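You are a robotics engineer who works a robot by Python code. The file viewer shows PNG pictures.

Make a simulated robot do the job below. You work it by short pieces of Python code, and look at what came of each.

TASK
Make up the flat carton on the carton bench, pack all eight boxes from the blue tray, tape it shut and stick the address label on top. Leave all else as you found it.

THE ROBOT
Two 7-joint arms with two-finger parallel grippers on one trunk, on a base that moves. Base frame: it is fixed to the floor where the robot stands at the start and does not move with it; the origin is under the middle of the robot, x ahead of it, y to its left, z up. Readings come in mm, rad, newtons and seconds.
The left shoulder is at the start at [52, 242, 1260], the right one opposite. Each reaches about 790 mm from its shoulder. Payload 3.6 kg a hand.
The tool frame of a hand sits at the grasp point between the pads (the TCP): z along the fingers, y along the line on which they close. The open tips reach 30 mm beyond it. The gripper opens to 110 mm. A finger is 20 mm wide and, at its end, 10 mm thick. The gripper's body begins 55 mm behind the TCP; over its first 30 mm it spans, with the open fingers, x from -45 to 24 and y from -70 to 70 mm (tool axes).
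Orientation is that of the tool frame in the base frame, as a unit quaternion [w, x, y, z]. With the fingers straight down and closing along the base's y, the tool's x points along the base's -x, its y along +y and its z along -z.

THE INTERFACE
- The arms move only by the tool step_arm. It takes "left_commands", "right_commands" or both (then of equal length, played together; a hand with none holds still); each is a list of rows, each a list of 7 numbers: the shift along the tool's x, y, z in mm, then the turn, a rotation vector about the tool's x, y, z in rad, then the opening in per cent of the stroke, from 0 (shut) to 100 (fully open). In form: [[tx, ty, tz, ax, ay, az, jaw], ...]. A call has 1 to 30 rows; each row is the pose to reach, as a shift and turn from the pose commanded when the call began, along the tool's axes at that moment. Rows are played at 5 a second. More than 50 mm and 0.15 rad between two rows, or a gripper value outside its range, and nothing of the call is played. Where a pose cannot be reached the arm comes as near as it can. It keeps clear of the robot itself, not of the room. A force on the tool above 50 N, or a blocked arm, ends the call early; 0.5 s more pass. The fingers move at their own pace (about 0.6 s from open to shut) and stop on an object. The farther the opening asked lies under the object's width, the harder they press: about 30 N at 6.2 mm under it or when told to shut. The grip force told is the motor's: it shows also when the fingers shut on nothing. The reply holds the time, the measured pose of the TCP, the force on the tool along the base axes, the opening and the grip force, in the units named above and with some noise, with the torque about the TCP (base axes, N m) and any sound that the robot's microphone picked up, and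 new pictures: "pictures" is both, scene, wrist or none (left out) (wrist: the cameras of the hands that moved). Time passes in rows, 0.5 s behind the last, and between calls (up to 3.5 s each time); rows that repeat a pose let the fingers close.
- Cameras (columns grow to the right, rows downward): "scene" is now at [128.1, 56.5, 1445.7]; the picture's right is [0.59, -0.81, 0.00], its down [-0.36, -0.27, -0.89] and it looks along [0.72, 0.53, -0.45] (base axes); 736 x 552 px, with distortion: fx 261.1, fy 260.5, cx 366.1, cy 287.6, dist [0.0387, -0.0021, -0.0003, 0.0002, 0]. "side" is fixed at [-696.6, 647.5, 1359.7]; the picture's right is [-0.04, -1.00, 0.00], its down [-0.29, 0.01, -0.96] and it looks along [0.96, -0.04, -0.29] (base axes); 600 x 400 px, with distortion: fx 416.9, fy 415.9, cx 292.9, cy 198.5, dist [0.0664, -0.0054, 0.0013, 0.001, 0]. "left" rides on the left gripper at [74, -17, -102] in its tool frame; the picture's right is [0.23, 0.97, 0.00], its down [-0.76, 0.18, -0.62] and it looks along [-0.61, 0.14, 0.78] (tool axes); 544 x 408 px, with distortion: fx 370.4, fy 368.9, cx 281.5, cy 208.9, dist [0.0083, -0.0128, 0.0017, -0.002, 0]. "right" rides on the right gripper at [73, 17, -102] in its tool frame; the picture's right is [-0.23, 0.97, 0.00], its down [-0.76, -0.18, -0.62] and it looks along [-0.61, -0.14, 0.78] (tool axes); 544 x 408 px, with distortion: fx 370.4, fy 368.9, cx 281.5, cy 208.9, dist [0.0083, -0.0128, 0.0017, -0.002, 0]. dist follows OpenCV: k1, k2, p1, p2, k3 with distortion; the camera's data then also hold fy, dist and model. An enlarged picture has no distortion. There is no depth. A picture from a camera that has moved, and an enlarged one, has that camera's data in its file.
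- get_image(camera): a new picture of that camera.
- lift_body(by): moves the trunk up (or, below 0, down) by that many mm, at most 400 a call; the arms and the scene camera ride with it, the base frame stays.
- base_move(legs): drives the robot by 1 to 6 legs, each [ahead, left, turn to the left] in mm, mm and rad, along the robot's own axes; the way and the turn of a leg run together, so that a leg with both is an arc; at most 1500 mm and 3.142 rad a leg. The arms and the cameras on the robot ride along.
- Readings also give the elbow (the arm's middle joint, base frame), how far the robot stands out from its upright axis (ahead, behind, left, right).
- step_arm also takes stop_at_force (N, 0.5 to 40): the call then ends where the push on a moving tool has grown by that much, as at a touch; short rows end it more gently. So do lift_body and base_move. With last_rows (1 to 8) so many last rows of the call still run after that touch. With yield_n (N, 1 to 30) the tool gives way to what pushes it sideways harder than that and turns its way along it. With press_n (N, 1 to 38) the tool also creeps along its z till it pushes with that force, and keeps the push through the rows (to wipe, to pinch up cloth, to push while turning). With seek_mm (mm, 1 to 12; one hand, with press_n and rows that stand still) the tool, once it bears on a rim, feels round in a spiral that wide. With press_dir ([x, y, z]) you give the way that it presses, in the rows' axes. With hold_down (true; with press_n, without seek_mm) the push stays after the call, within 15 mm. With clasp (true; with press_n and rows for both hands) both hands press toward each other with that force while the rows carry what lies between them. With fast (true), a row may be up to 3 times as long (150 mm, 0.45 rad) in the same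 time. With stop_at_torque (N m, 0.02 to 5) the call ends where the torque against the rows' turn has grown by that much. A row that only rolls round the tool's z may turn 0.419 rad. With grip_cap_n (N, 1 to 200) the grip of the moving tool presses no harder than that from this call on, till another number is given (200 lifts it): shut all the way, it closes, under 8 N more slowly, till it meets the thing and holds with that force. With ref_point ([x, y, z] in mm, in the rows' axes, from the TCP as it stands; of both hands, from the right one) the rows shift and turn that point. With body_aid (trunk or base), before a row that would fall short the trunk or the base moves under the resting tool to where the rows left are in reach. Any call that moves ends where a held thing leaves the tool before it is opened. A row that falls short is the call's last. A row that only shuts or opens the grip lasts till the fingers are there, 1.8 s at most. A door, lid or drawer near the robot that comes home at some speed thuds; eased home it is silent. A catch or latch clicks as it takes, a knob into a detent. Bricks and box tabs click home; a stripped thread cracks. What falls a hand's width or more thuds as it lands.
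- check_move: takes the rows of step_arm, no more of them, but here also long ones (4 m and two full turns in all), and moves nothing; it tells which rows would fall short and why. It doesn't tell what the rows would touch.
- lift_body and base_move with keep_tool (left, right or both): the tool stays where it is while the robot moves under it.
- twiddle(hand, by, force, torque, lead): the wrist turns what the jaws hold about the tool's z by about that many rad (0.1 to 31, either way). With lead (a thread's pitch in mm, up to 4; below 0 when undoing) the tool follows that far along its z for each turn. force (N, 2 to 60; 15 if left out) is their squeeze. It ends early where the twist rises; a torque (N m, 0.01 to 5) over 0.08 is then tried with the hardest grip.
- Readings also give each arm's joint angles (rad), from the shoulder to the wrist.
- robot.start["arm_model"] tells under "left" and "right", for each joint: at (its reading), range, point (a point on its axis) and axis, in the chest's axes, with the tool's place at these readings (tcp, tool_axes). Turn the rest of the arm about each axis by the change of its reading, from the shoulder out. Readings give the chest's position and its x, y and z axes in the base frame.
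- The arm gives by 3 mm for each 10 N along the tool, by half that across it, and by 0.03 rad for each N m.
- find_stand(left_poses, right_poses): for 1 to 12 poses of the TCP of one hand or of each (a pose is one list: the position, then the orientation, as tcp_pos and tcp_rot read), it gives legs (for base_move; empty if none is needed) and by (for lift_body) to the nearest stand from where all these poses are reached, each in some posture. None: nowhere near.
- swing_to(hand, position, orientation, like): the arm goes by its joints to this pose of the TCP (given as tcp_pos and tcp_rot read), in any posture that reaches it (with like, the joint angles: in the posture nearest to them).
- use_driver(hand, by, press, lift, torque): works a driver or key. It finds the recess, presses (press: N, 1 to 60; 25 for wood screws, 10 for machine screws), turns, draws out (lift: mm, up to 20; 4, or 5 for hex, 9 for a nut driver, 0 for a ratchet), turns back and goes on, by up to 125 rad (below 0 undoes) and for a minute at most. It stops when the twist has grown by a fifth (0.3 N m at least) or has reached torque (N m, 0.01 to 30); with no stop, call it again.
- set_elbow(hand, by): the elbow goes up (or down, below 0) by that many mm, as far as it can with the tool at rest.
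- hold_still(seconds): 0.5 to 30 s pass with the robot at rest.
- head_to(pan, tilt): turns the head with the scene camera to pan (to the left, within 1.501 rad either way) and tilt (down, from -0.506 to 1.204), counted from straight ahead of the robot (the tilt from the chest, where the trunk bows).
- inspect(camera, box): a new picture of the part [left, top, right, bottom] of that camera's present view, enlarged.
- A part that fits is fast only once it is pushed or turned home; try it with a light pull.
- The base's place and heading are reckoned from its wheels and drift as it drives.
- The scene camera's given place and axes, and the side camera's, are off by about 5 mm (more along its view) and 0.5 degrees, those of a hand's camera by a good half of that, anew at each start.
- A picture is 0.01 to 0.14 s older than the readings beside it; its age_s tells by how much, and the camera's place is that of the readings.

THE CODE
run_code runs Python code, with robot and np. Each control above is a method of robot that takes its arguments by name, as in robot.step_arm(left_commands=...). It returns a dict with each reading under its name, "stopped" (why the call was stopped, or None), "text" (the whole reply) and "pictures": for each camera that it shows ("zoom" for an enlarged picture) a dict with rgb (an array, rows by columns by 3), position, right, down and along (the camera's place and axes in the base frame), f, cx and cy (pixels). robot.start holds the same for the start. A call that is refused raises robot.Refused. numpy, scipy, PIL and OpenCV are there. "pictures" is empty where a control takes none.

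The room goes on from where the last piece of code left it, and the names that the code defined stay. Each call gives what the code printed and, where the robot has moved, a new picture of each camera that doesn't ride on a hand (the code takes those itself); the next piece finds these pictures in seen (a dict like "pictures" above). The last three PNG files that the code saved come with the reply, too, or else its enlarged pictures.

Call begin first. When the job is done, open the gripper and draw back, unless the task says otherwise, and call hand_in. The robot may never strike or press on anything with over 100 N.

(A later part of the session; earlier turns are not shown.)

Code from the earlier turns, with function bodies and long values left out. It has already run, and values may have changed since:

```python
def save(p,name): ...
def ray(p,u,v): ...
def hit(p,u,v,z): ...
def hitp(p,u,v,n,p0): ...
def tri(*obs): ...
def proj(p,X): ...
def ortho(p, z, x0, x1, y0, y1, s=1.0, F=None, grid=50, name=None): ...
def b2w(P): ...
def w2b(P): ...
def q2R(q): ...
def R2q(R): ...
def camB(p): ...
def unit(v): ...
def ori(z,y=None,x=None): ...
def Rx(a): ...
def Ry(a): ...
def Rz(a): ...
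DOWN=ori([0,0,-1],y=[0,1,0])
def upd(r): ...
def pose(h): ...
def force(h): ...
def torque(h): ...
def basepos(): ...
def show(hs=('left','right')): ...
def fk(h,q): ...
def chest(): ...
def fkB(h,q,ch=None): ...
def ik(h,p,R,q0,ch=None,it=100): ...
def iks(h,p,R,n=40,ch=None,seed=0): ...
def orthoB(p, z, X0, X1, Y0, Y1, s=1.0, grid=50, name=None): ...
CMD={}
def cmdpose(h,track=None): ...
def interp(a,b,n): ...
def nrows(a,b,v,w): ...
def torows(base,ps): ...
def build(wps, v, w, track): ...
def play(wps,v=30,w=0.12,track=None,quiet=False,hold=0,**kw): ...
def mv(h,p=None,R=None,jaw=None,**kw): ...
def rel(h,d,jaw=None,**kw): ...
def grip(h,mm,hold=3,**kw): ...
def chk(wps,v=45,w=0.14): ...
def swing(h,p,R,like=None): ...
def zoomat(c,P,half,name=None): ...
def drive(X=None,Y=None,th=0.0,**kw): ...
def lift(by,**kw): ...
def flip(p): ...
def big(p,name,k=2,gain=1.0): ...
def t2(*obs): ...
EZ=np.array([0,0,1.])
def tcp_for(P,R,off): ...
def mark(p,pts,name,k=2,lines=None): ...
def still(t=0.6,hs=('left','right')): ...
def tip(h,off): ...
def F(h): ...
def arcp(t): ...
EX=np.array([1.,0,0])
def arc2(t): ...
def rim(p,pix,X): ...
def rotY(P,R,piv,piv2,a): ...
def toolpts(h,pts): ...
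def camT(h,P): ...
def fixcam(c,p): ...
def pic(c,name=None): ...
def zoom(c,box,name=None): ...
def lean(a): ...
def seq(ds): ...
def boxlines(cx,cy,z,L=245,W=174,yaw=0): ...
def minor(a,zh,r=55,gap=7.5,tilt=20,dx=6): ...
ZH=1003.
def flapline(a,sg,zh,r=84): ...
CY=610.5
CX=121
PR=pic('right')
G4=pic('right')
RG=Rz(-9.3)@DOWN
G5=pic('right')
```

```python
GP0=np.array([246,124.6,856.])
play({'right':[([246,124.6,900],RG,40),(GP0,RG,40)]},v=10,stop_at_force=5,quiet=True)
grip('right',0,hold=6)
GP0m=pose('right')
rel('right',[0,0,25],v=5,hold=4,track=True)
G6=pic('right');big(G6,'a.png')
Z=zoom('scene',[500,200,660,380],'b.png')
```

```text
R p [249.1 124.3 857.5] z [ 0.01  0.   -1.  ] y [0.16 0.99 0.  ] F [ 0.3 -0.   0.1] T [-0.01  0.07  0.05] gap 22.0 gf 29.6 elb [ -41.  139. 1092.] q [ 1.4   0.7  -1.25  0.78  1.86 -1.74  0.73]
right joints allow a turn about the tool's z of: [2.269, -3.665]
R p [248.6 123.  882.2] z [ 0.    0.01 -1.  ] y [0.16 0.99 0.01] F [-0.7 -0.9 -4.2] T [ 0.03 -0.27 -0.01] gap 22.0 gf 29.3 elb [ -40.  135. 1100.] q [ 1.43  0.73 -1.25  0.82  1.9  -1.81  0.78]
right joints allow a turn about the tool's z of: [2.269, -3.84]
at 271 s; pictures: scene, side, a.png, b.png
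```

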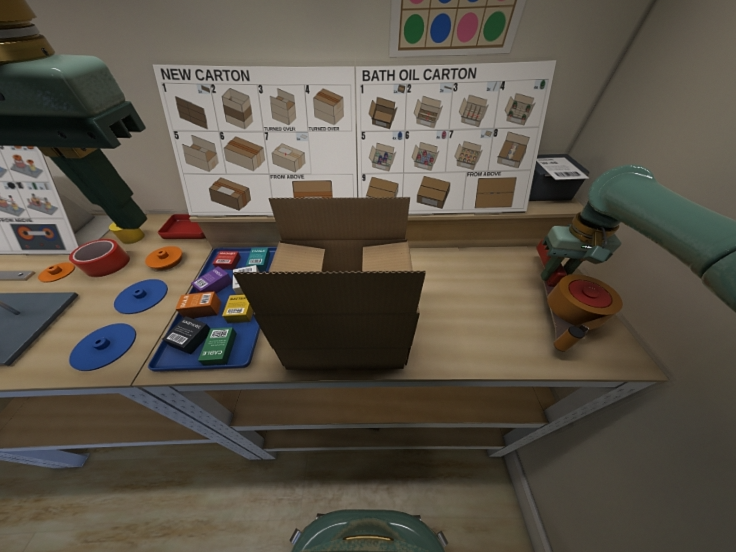

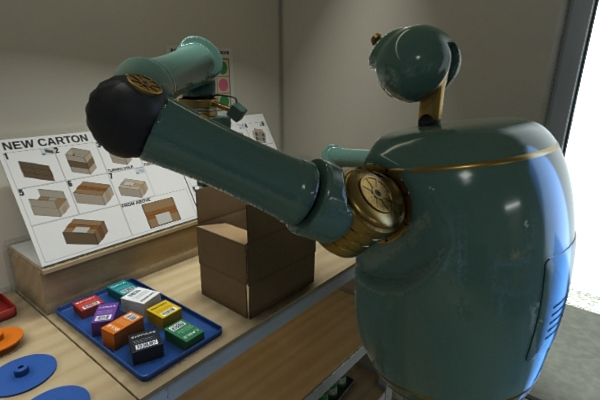

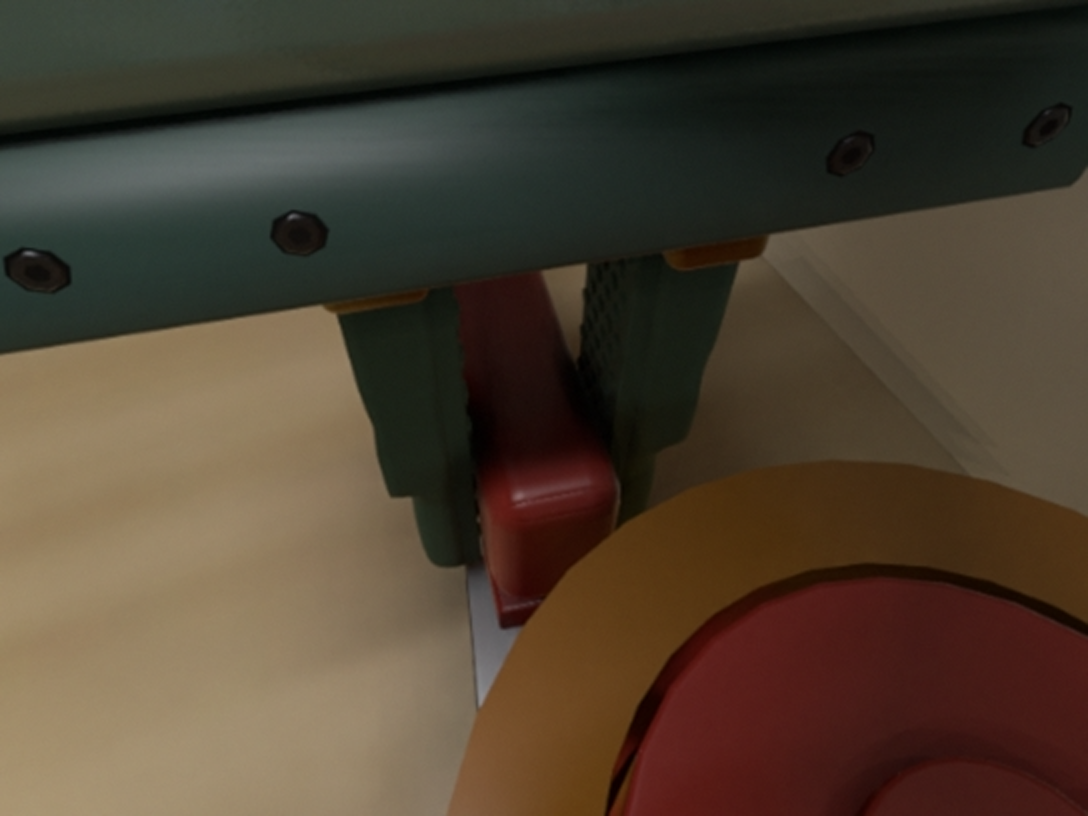

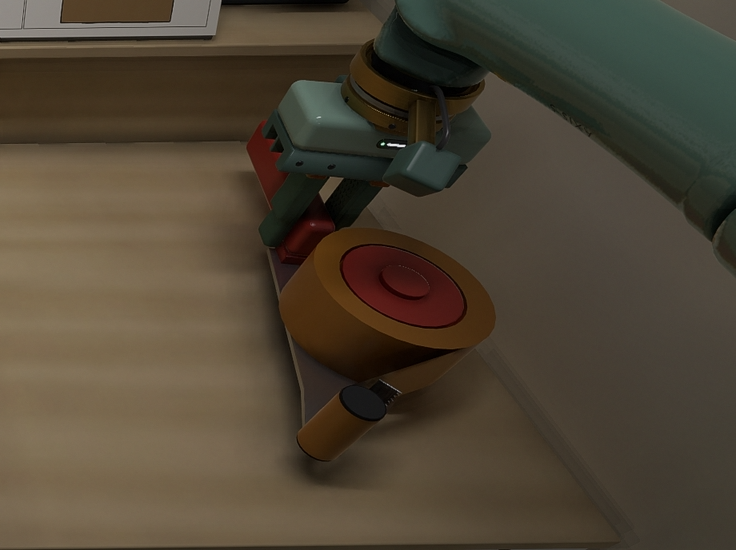

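```python
W={'right':[([170,295,888],RG)]+[([170-40*k/8,295,888],Rz(-9.3+189.3*k/8)@DOWN) for k in range(1,9)]}
chk(W)
play(W,v=18,w=0.11,track=True,hold=2)
mv('right',[124,295,862],track=True,v=6,quiet=True)
for i in range(8):
    rel('right',[0,0,-1.2],track=True,hold=3,quiet=True);print(pose('right')[0],F('right'),torque('right'))
    if F('right')[2]>-1: break
Z=zoom('scene',[400,200,660,400],'b.png')
```

```text
right hand would fall short: row 28, 29 (row 28: joint 3, 7 at its end (1 is at the shoulder); short by 2.0 mm and 1.361 rad; another posture of the arm reaches the last pose; with body_aid the robot looks for a place from which the rows are in reach)
R p [131.8 293.2 890.3] z [ 0.  0. -1.] y [-0. -1. -0.] F [-0.6  0.3 -4. ] T [-0.06  0.29  0.03] gap 22.0 gf 30.0 elb [ -88.  104. 1055.] q [ 1.17  0.85 -1.07  1.79  1.93 -2.09 -1.62]
right joints allow a turn about the tool's z of: [4.712, -1.396]
[125.66 292.78 862.1 ] [ 0.49 -0.23 -4.4 ] [-0.06  0.29  0.01]
[126.72 292.81 862.  ] [-0.08 -0.35 -4.4 ] [-0.07  0.3  -0.03]
[126.22 292.61 860.3 ] [-0.28  0.15 -4.3 ] [-0.12  0.29  0.  ]
[126.7  292.24 858.4 ] [-0.29 -0.13 -4.2 ] [-0.08  0.28 -0.01]
[125.14 294.07 856.7 ] [-0.08 -0.21 -2.9 ] [-0.12  0.29 -0.02]
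[125.28 293.78 856.7 ] [-0.9   0.39  2.4 ] [-0.15  0.25 -0.01]
at 287 s; pictures: scene, side, b.png
```

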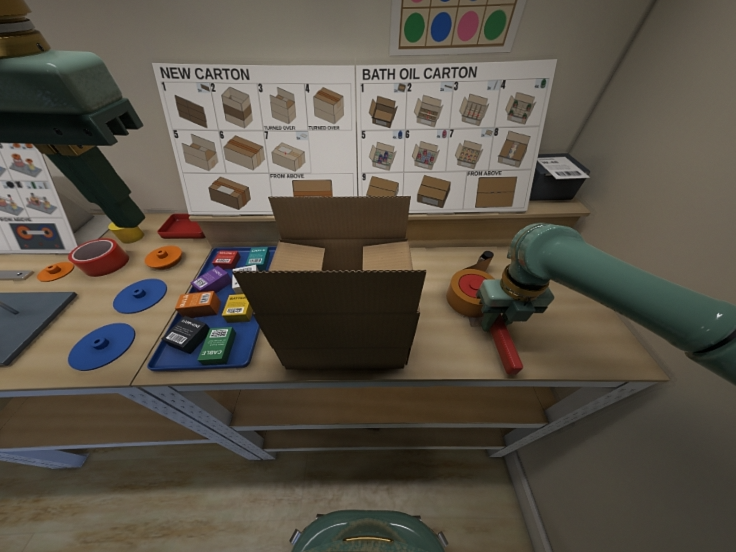

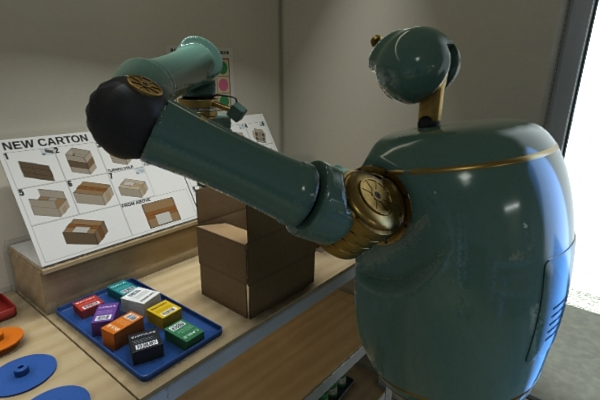

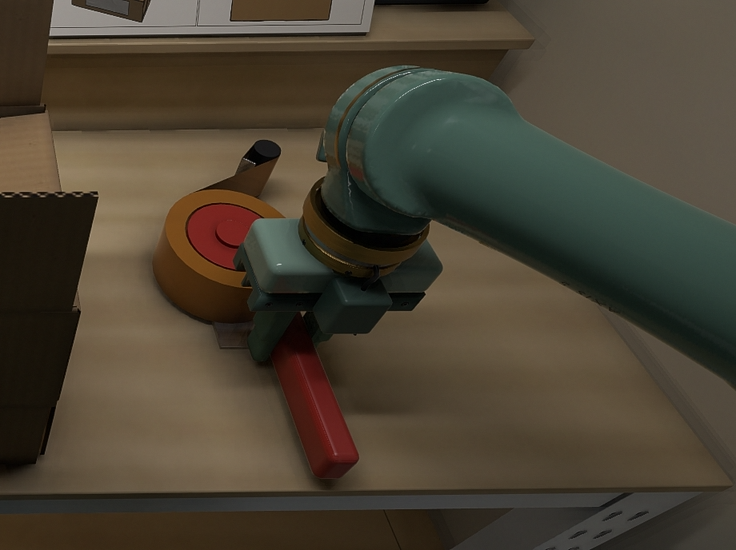

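```python
rel('right',[0,0,0.6],track=True,quiet=True);grip('right',50,hold=4,quiet=True)
rel('right',[0,0,130],quiet=True)
play({'right':[([150,295,990],Rz(a)@DOWN,100) for a in (135,90,45,0)]},quiet=True)
mv('right',[300,285,1000],Ry(12)@DOWN)
G7=pic('right');orthoB(G7,874,160,360,200,400,4.5,grid=20,name='a.png')
mv('right',[200,285,1010],DOWN,quiet=True)
G8=pic('right');big(G8,'b.png')
mv('right',[70,285,1030],Ry(8)@DOWN,quiet=True)
G9=pic('right');orthoB(G9,863,-20,240,220,380,3.5,grid=20,name='c.png');
```

```text
R p [286.1 286.9 999. ] z [-0.19 -0.   -0.98] y [-0.  1. -0.] F [ 0.1 -0.2 -0.2] T [-0.01  0.02  0.  ] gap 110.0 gf 0.0 elb [  32.  305. 1177.] q [ 1.78  0.13 -1.69  0.17  2.48 -2.22  0.82]
right hand out of reach, approached as far as the arm can: row 6 (row 6: the arm is stretched; short by 16.0 mm and 0.017 rad) | right joints allow a turn about the tool's z of: [2.094, -3.84]
at 301 s; pictures: scene, side, a.png, b.png, c.png
```

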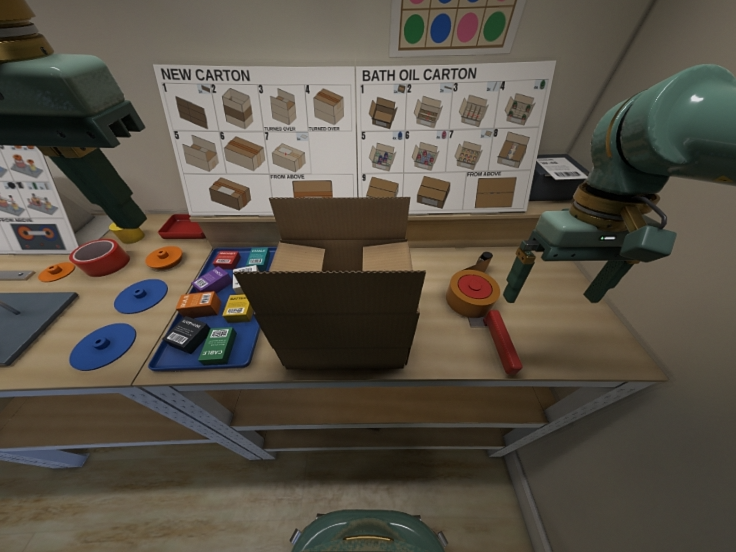

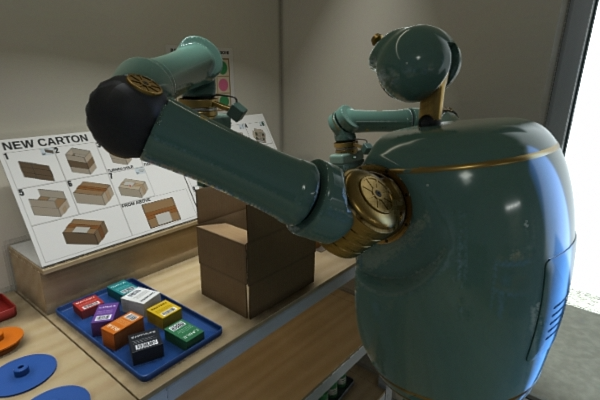

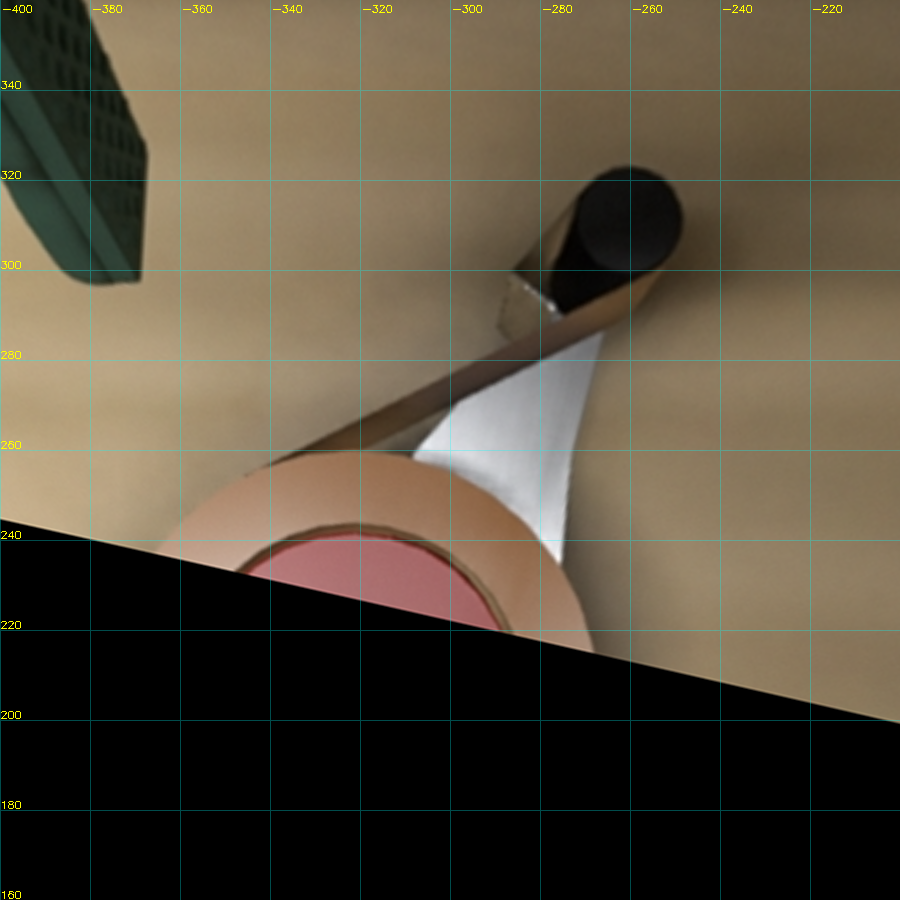

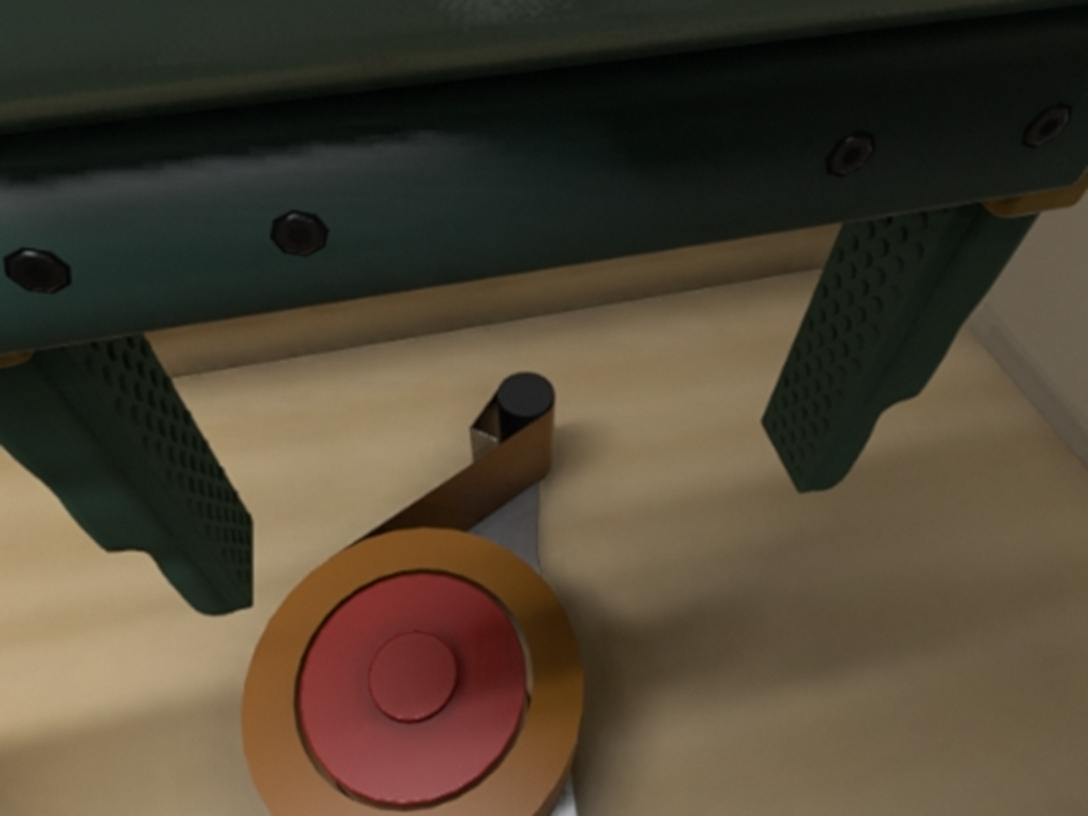

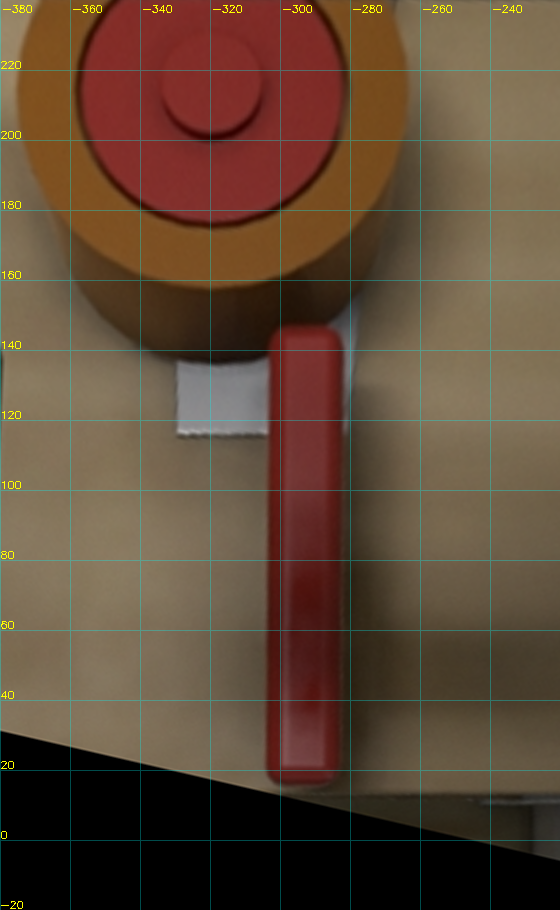

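```python
print(t2((G8,525,395),(G7,*(proj(G7,[311.3,260,874])[0]*2+.5))))
mv('right',[20,330,1180],DOWN,quiet=True)
lift(70,keep_tool='both');drive(-400,620,th=None)
mv('right',[70,560,1260],Ry(12)@DOWN)
PR=pic('right');orthoB(PR,1091,-20,260,450,780,3,grid=20,name='a.png')
orthoB(PR,1005,-20,260,450,780,3,grid=20,name='b.png');
```

```text
(array([310.86, 259.83, 875.43]), [0.4, 0.4])
chest [-315.39  566.12 1236.7 ] None
base [-401.73  617.43   -0.02] None
R p [  32.7  480.2 1222.4] z [-0.12  0.   -0.99] y [ 0.01  1.   -0.  ] F [ 0.3 -0.   0.7] T [-0.02 -0.05  0.01] gap 110.0 gf 0.1 elb [ -93.  238. 1364.] q [ 2.15  0.54 -1.66  1.66  2.86 -2.17  1.9 ]
right hand out of reach, approached as far as the arm can: row 5 (row 5: joint 5 at its end (1 is at the shoulder); short by 13.0 mm and 0.017 rad) | right joints allow a turn about the tool's z of: [1.222, -4.887]
at 308 s; pictures: scene, side, a.png, b.png
```

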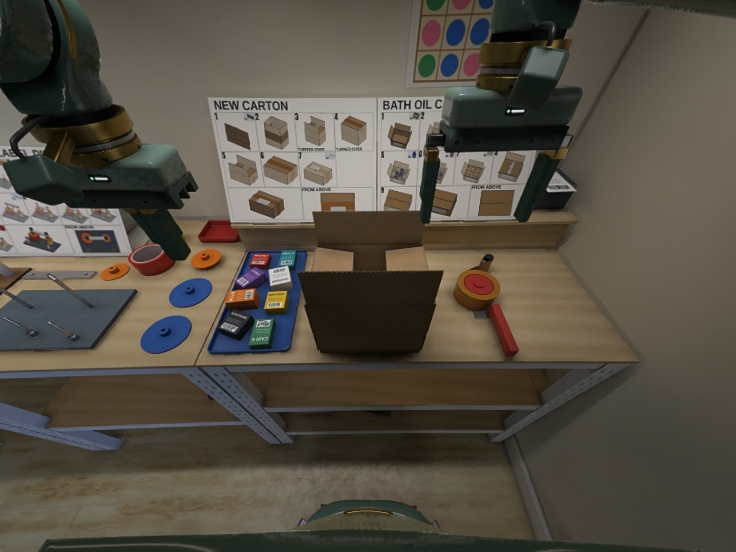

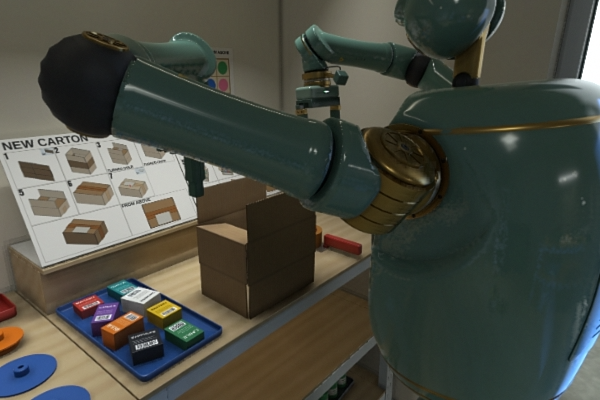

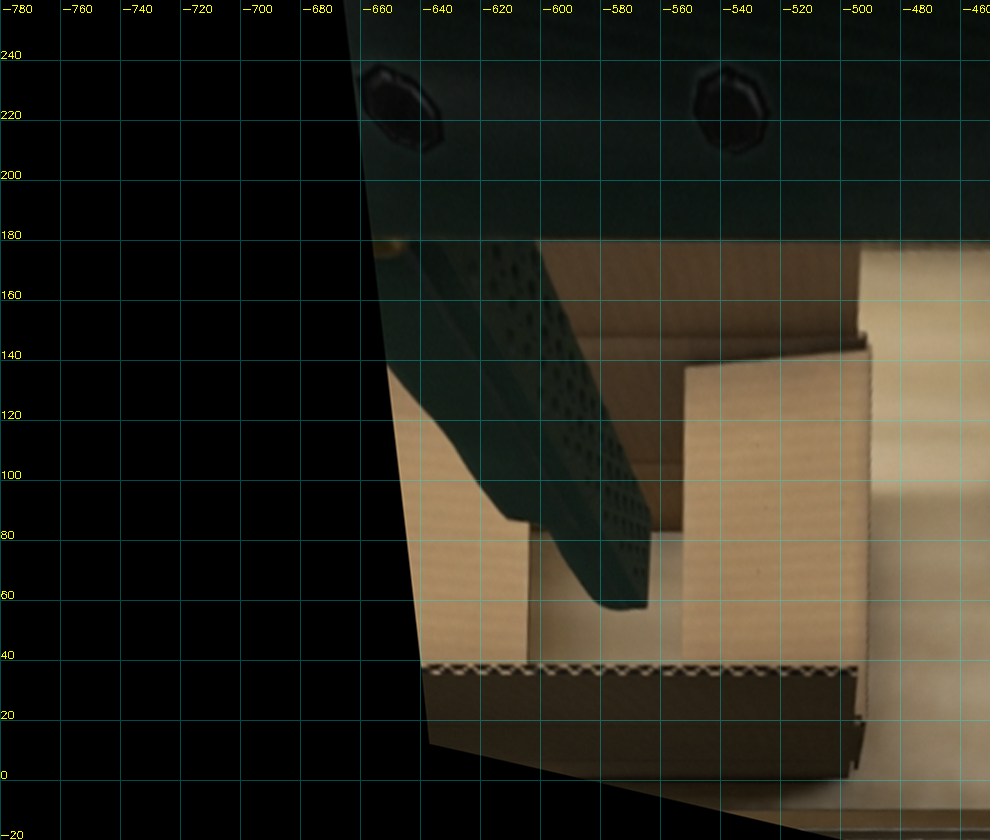

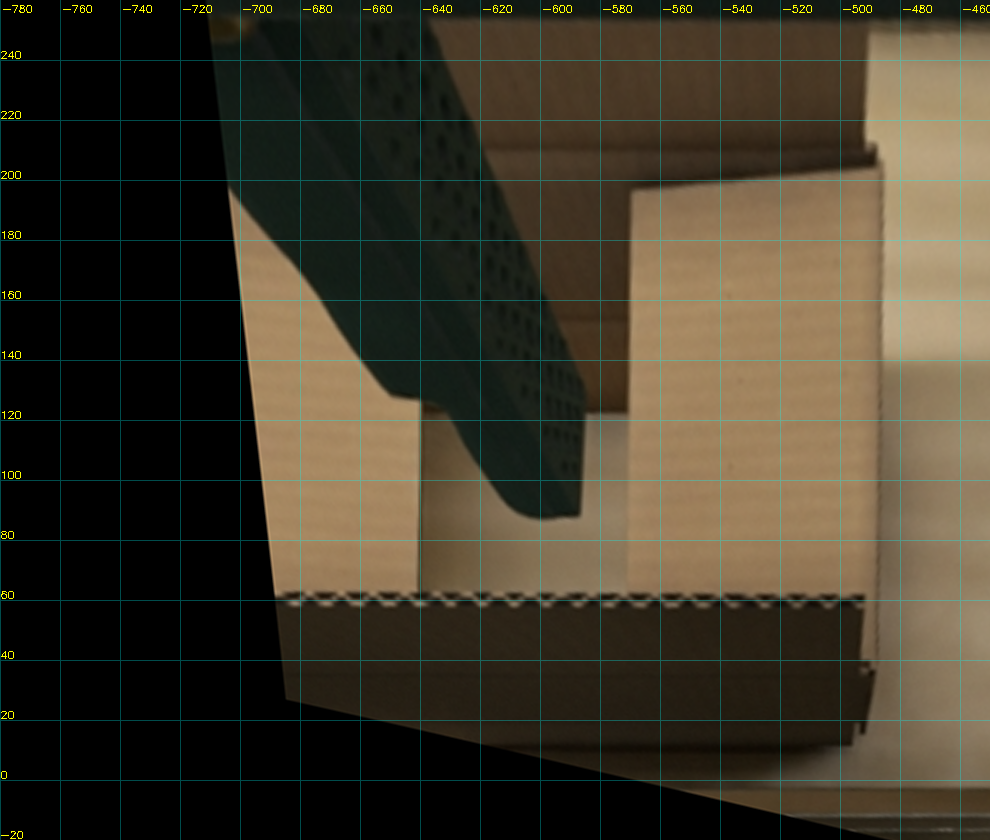

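```python
CX,CY=122.5,610.;HW=86.
def major(a,zh,r=62,gap=7.5,tilt=27,dy=9):
    s,c=np.sin(np.radians(a)),np.cos(np.radians(a));out={}
    for h,sg in(('left',1),('right',-1)):
        R_=Rx(-sg*tilt)@Rz(-sg*90)@DOWN
        cpt=np.array([CX-sg*(HW-r*s+gap*c),CY+sg*dy,zh+r*c+gap*s])
        off=np.array([-6,0,26.])+4*(R_.T@(sg*EX))
        out[h]=(tcp_for(cpt,R_,off),R_,0)
    return out
ZM=1006.5
m=major(0,ZM,gap=24)
W={'left':[([20,760,1200],Rz(-45)@DOWN,0),(m['left'][0]+[0,30,80],m['left'][1]),(m['left'][0],None)],
   'right':[([130,470,1200],Rz(45)@DOWN,0),(m['right'][0]+[0,-30,80],m['right'][1]),(m['right'][0],None)]}
chk(W)
W2={h:W[h]+[major(a,ZM)[h] for a in (0,45,90)] for h in W};chk(W2)
```

```text
every row is in reach
every row is in reach
at 308 s; pictures: scene, side
```

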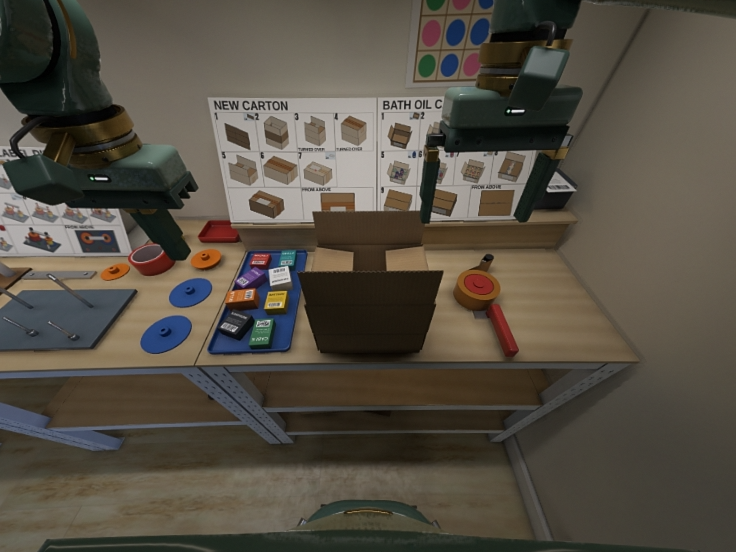

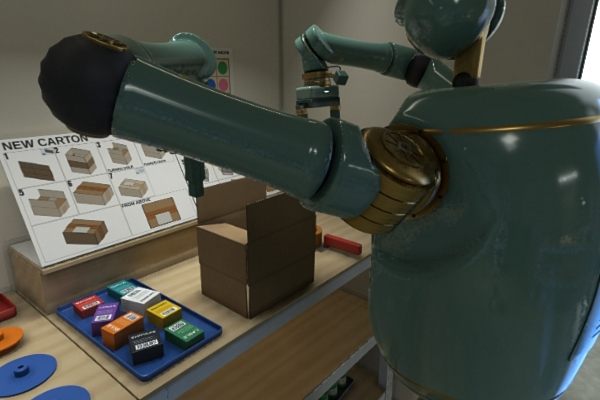

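```python
play(W,v=22,hold=1)
Z=zoom('scene',[250,150,490,370],'a.png')
for a in (0,12,25,40,55,70,80,86):
    play(seq([major(a,ZM)]),v=6,track=True,hold=2,quiet=True)
    print(a,F('left').round(1),F('right').round(1))
    if max(np.linalg.norm(F('left')),np.linalg.norm(F('right')))>14: break
Z=zoom('scene',[250,150,490,370],'b.png')
PR=pic('right');big(PR,'c.png')
```

```text
L p [   9.9  634.8 1088.6] z [ 0.   -0.46 -0.89] y [1. 0. 0.] F [ 0.2  0.3 -0.4] T [ 0.01  0.02 -0.03] gap 0.0 gf 23.3 elb [ -59.  998. 1192.] q [ 1.5   0.55 -1.28  2.    2.05 -1.6   0.34]
R p [ 234.1  582.2 1088.9] z [-0.    0.45 -0.89] y [-1. -0.  0.] F [ 0.7 -0.   0.8] T [-0.   -0.01  0.01] gap 0.0 gf 23.9 elb [ -30.  402. 1206.] q [ 1.51 -0.04 -0.74  0.58  1.84 -2.   -0.42]
left joints allow a turn about the tool's z of: [3.84, -3.665] | right joints allow a turn about the tool's z of: [3.491, -2.443]
0 [-1.1  0.  -0.3] [ 0.5  0.6 -1.4]
12 [-5.3  0.9 -0.5] [ 5.8 -1.2 -0.6]
25 [-9.   2.7 -1.2] [ 9.3 -4.  -1.1]
40 [-6.9  2.6  1.2] [ 7.2 -3.1  1.3]
55 [-8.4  1.5  1.5] [ 6.7 -1.8  1.8]
70 [-6.1 -0.6  3.7] [ 5.  -1.6  3.9]
80 [-5.  -1.6  4.5] [ 4.3 -1.4  4.5]
86 [-1.7 -0.6  4.9] [ 3.4 -0.6  5.3]
at 322 s; pictures: scene, side, a.png, b.png, c.png
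```

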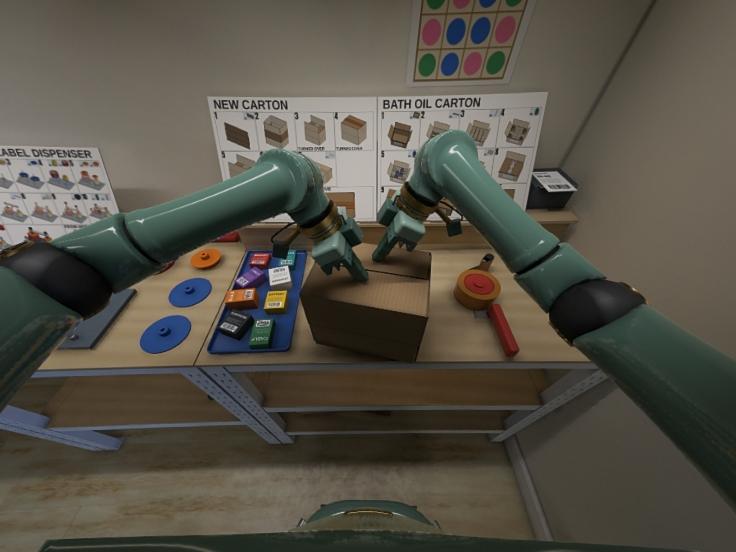

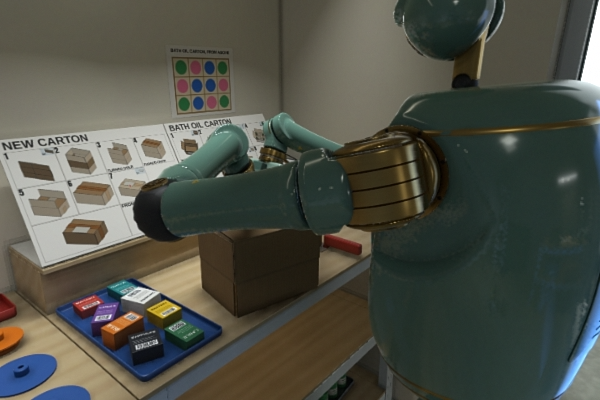

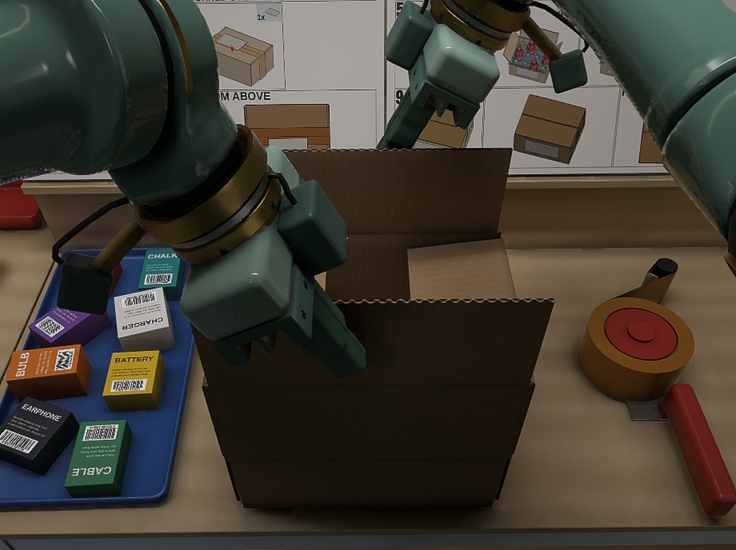

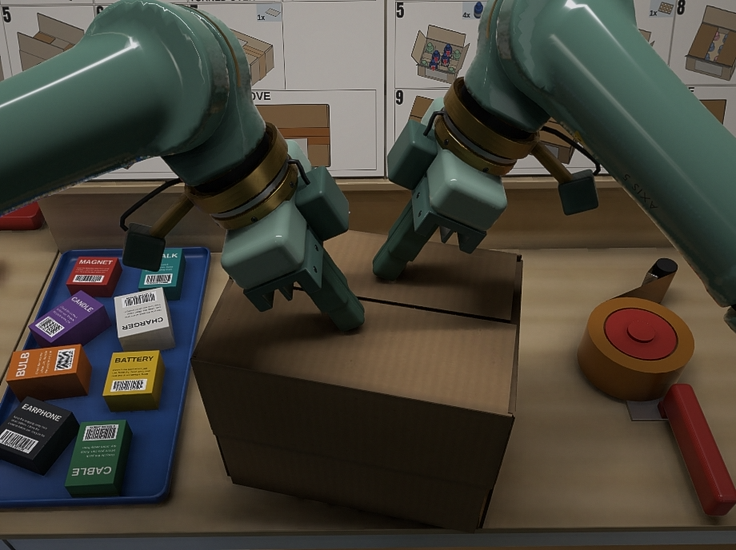

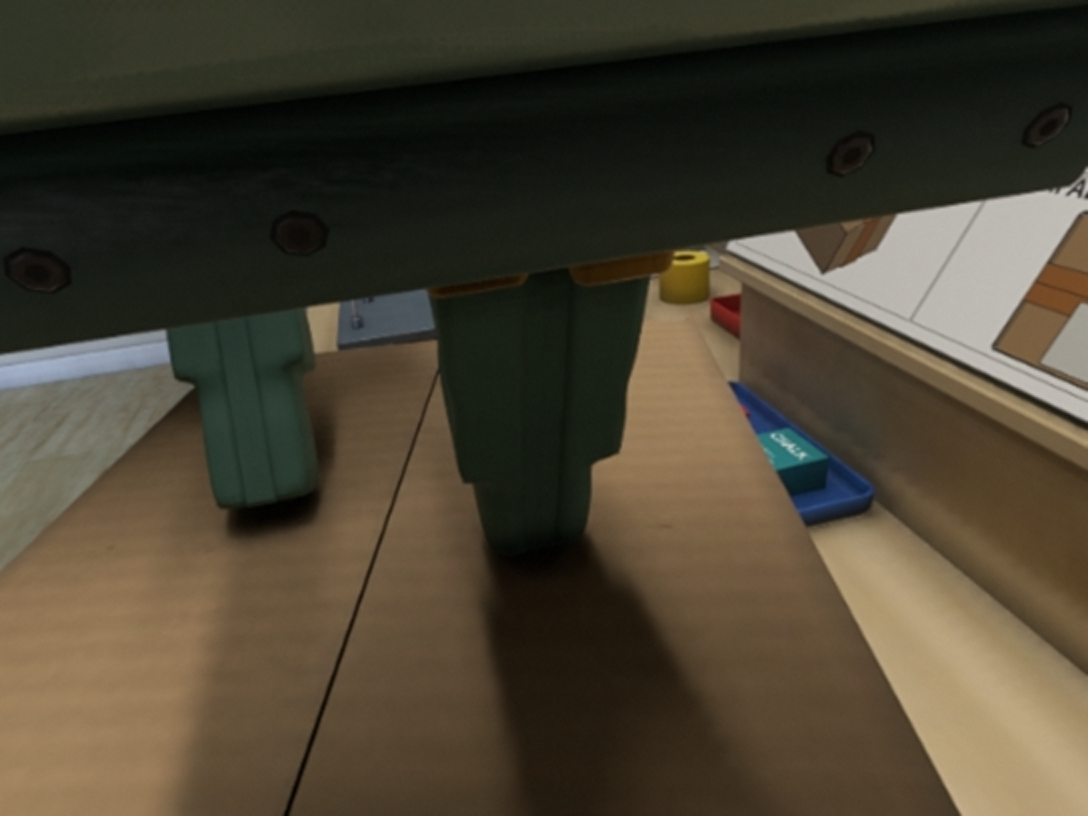

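```python
def lowpt(h):
    p,R=pose(h);return min((p+R@np.array([x,0,30.]))[2] for x in(-10,10))
for i in range(12):
    d={}
    for h in('left','right'):
        d[h]=[(CMD[h][0]-(1.8 if F(h)[2]<11 else 0)*EZ,None)]
    play(d,track=True,hold=3,quiet=True)
    print(i,round(lowpt('left'),1),F('left').round(1),round(lowpt('right'),1),F('right').round(1))
    if min(F('left')[2],F('right')[2])>11: break
Z=zoom('scene',[250,150,490,370],'b.png')
PR=pic('right');big(PR,'c.png')
```

```text
0 1008.2 [-0.9 -0.7  4.8] 1008.9 [ 1.1 -0.1  5. ]
1 1007.8 [-0.9 -0.7  7.5] 1008.4 [ 1.6 -0.6  7.3]
2 1007.9 [-2.5 -0.1 12. ] 1007.9 [ 2.4 -1.4  9.6]
3 1007.9 [-2.8  0.2 12.5] 1007.8 [ 2.4 -0.7 13.4]
at 325 s; pictures: scene, side, b.png, c.png
```

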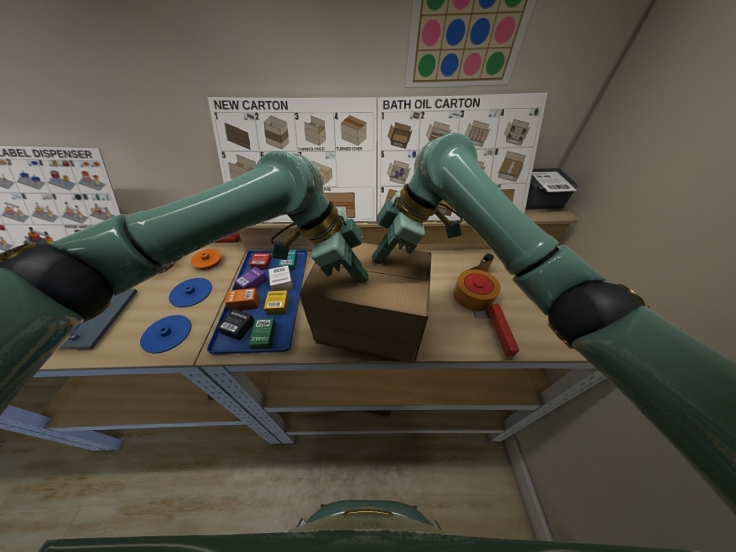

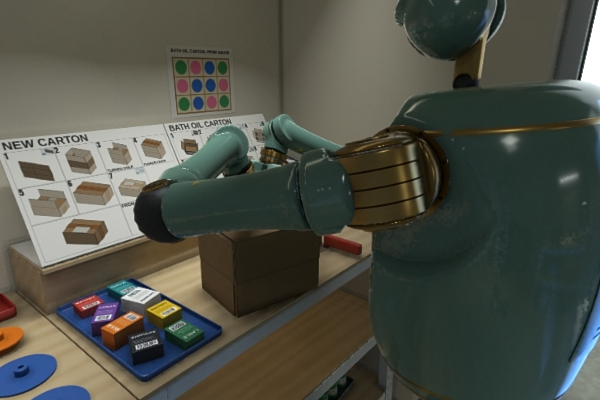

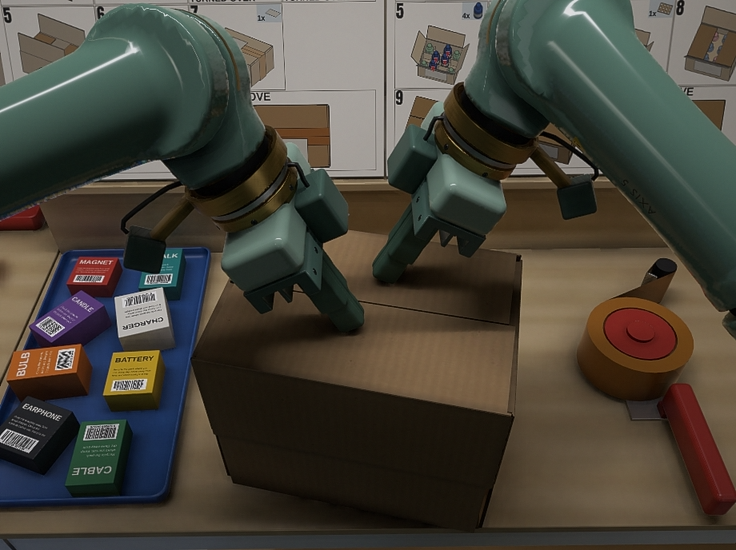

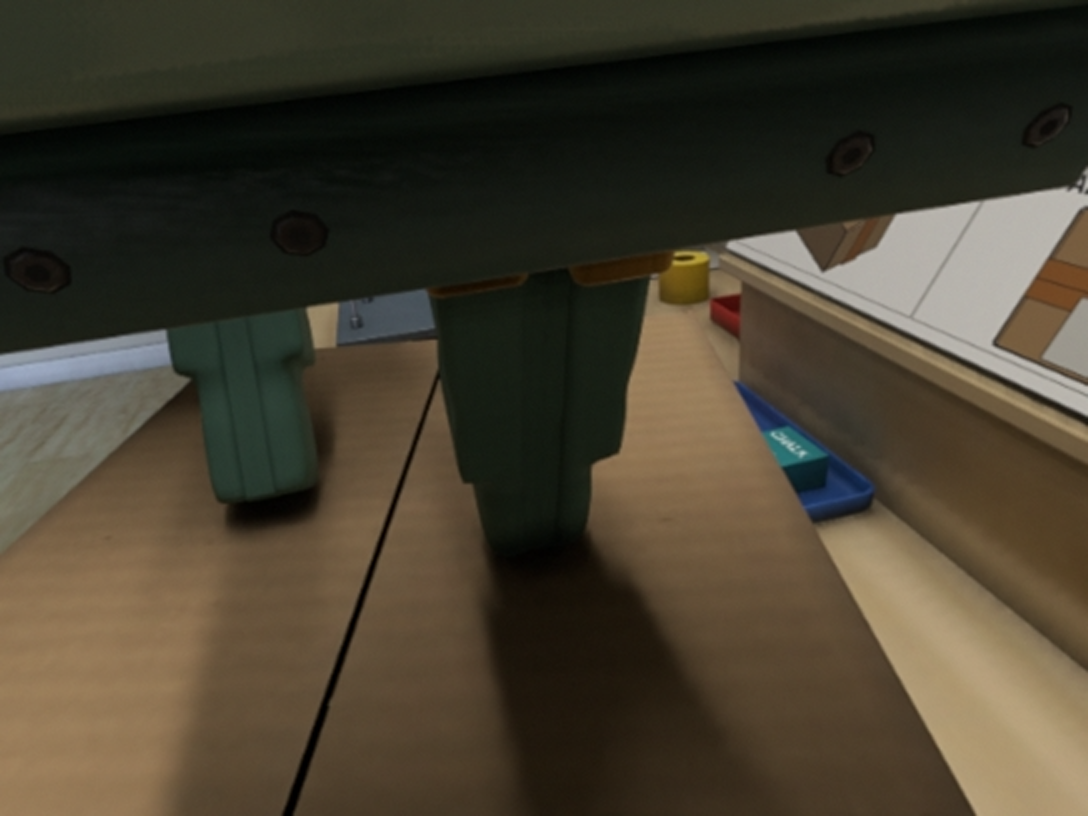

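```python
play({h:[(CMD[h][0]+1.2*EZ,None)] for h in('left','right')},track=True,quiet=True)
for t in (15,30,15):
    upd(robot.hold_still(seconds=t));print(F('left').round(1),F('right').round(1))
for a in (85,78,70,60):
    play(seq([major(a,ZM)]),v=4,track=True,hold=3,quiet=True)
    print(a,F('left').round(1),F('right').round(1))
play({h:[(CMD[h][0]+[0,s*30,50],None),([CX,CY+s*210,1140],Rx(-s*30)@Rz(-s*90)@DOWN,95)] for h,s in(('left',1),('right',-1))},v=20,quiet=True)
Z=zoom('scene',[250,170,490,390],'b.png')
PR=pic('right');big(PR,'c.png');PL=pic('left');big(PL,'a.png')
```

```text
[-0.2 -0.4  9. ] [ 0.  -1.1 12.2]
[-0.  -0.6  9.3] [-0.3 -1.3 10.9]
[-2.  -0.8  8.5] [-1.1 -1.4 10.7]
85 [ 0.5 -1.2  2.7] [-1.3 -0.   2.6]
78 [1.4 0.6 1.7] [0.  0.4 2.2]
70 [0.2 0.4 0.4] [ 0.2 -0.1 -0.6]
60 [ 0.1 -0.1  0. ] [ 0.5 -0.8 -0.3]
at 395 s; pictures: scene, side, b.png, c.png, a.png
```

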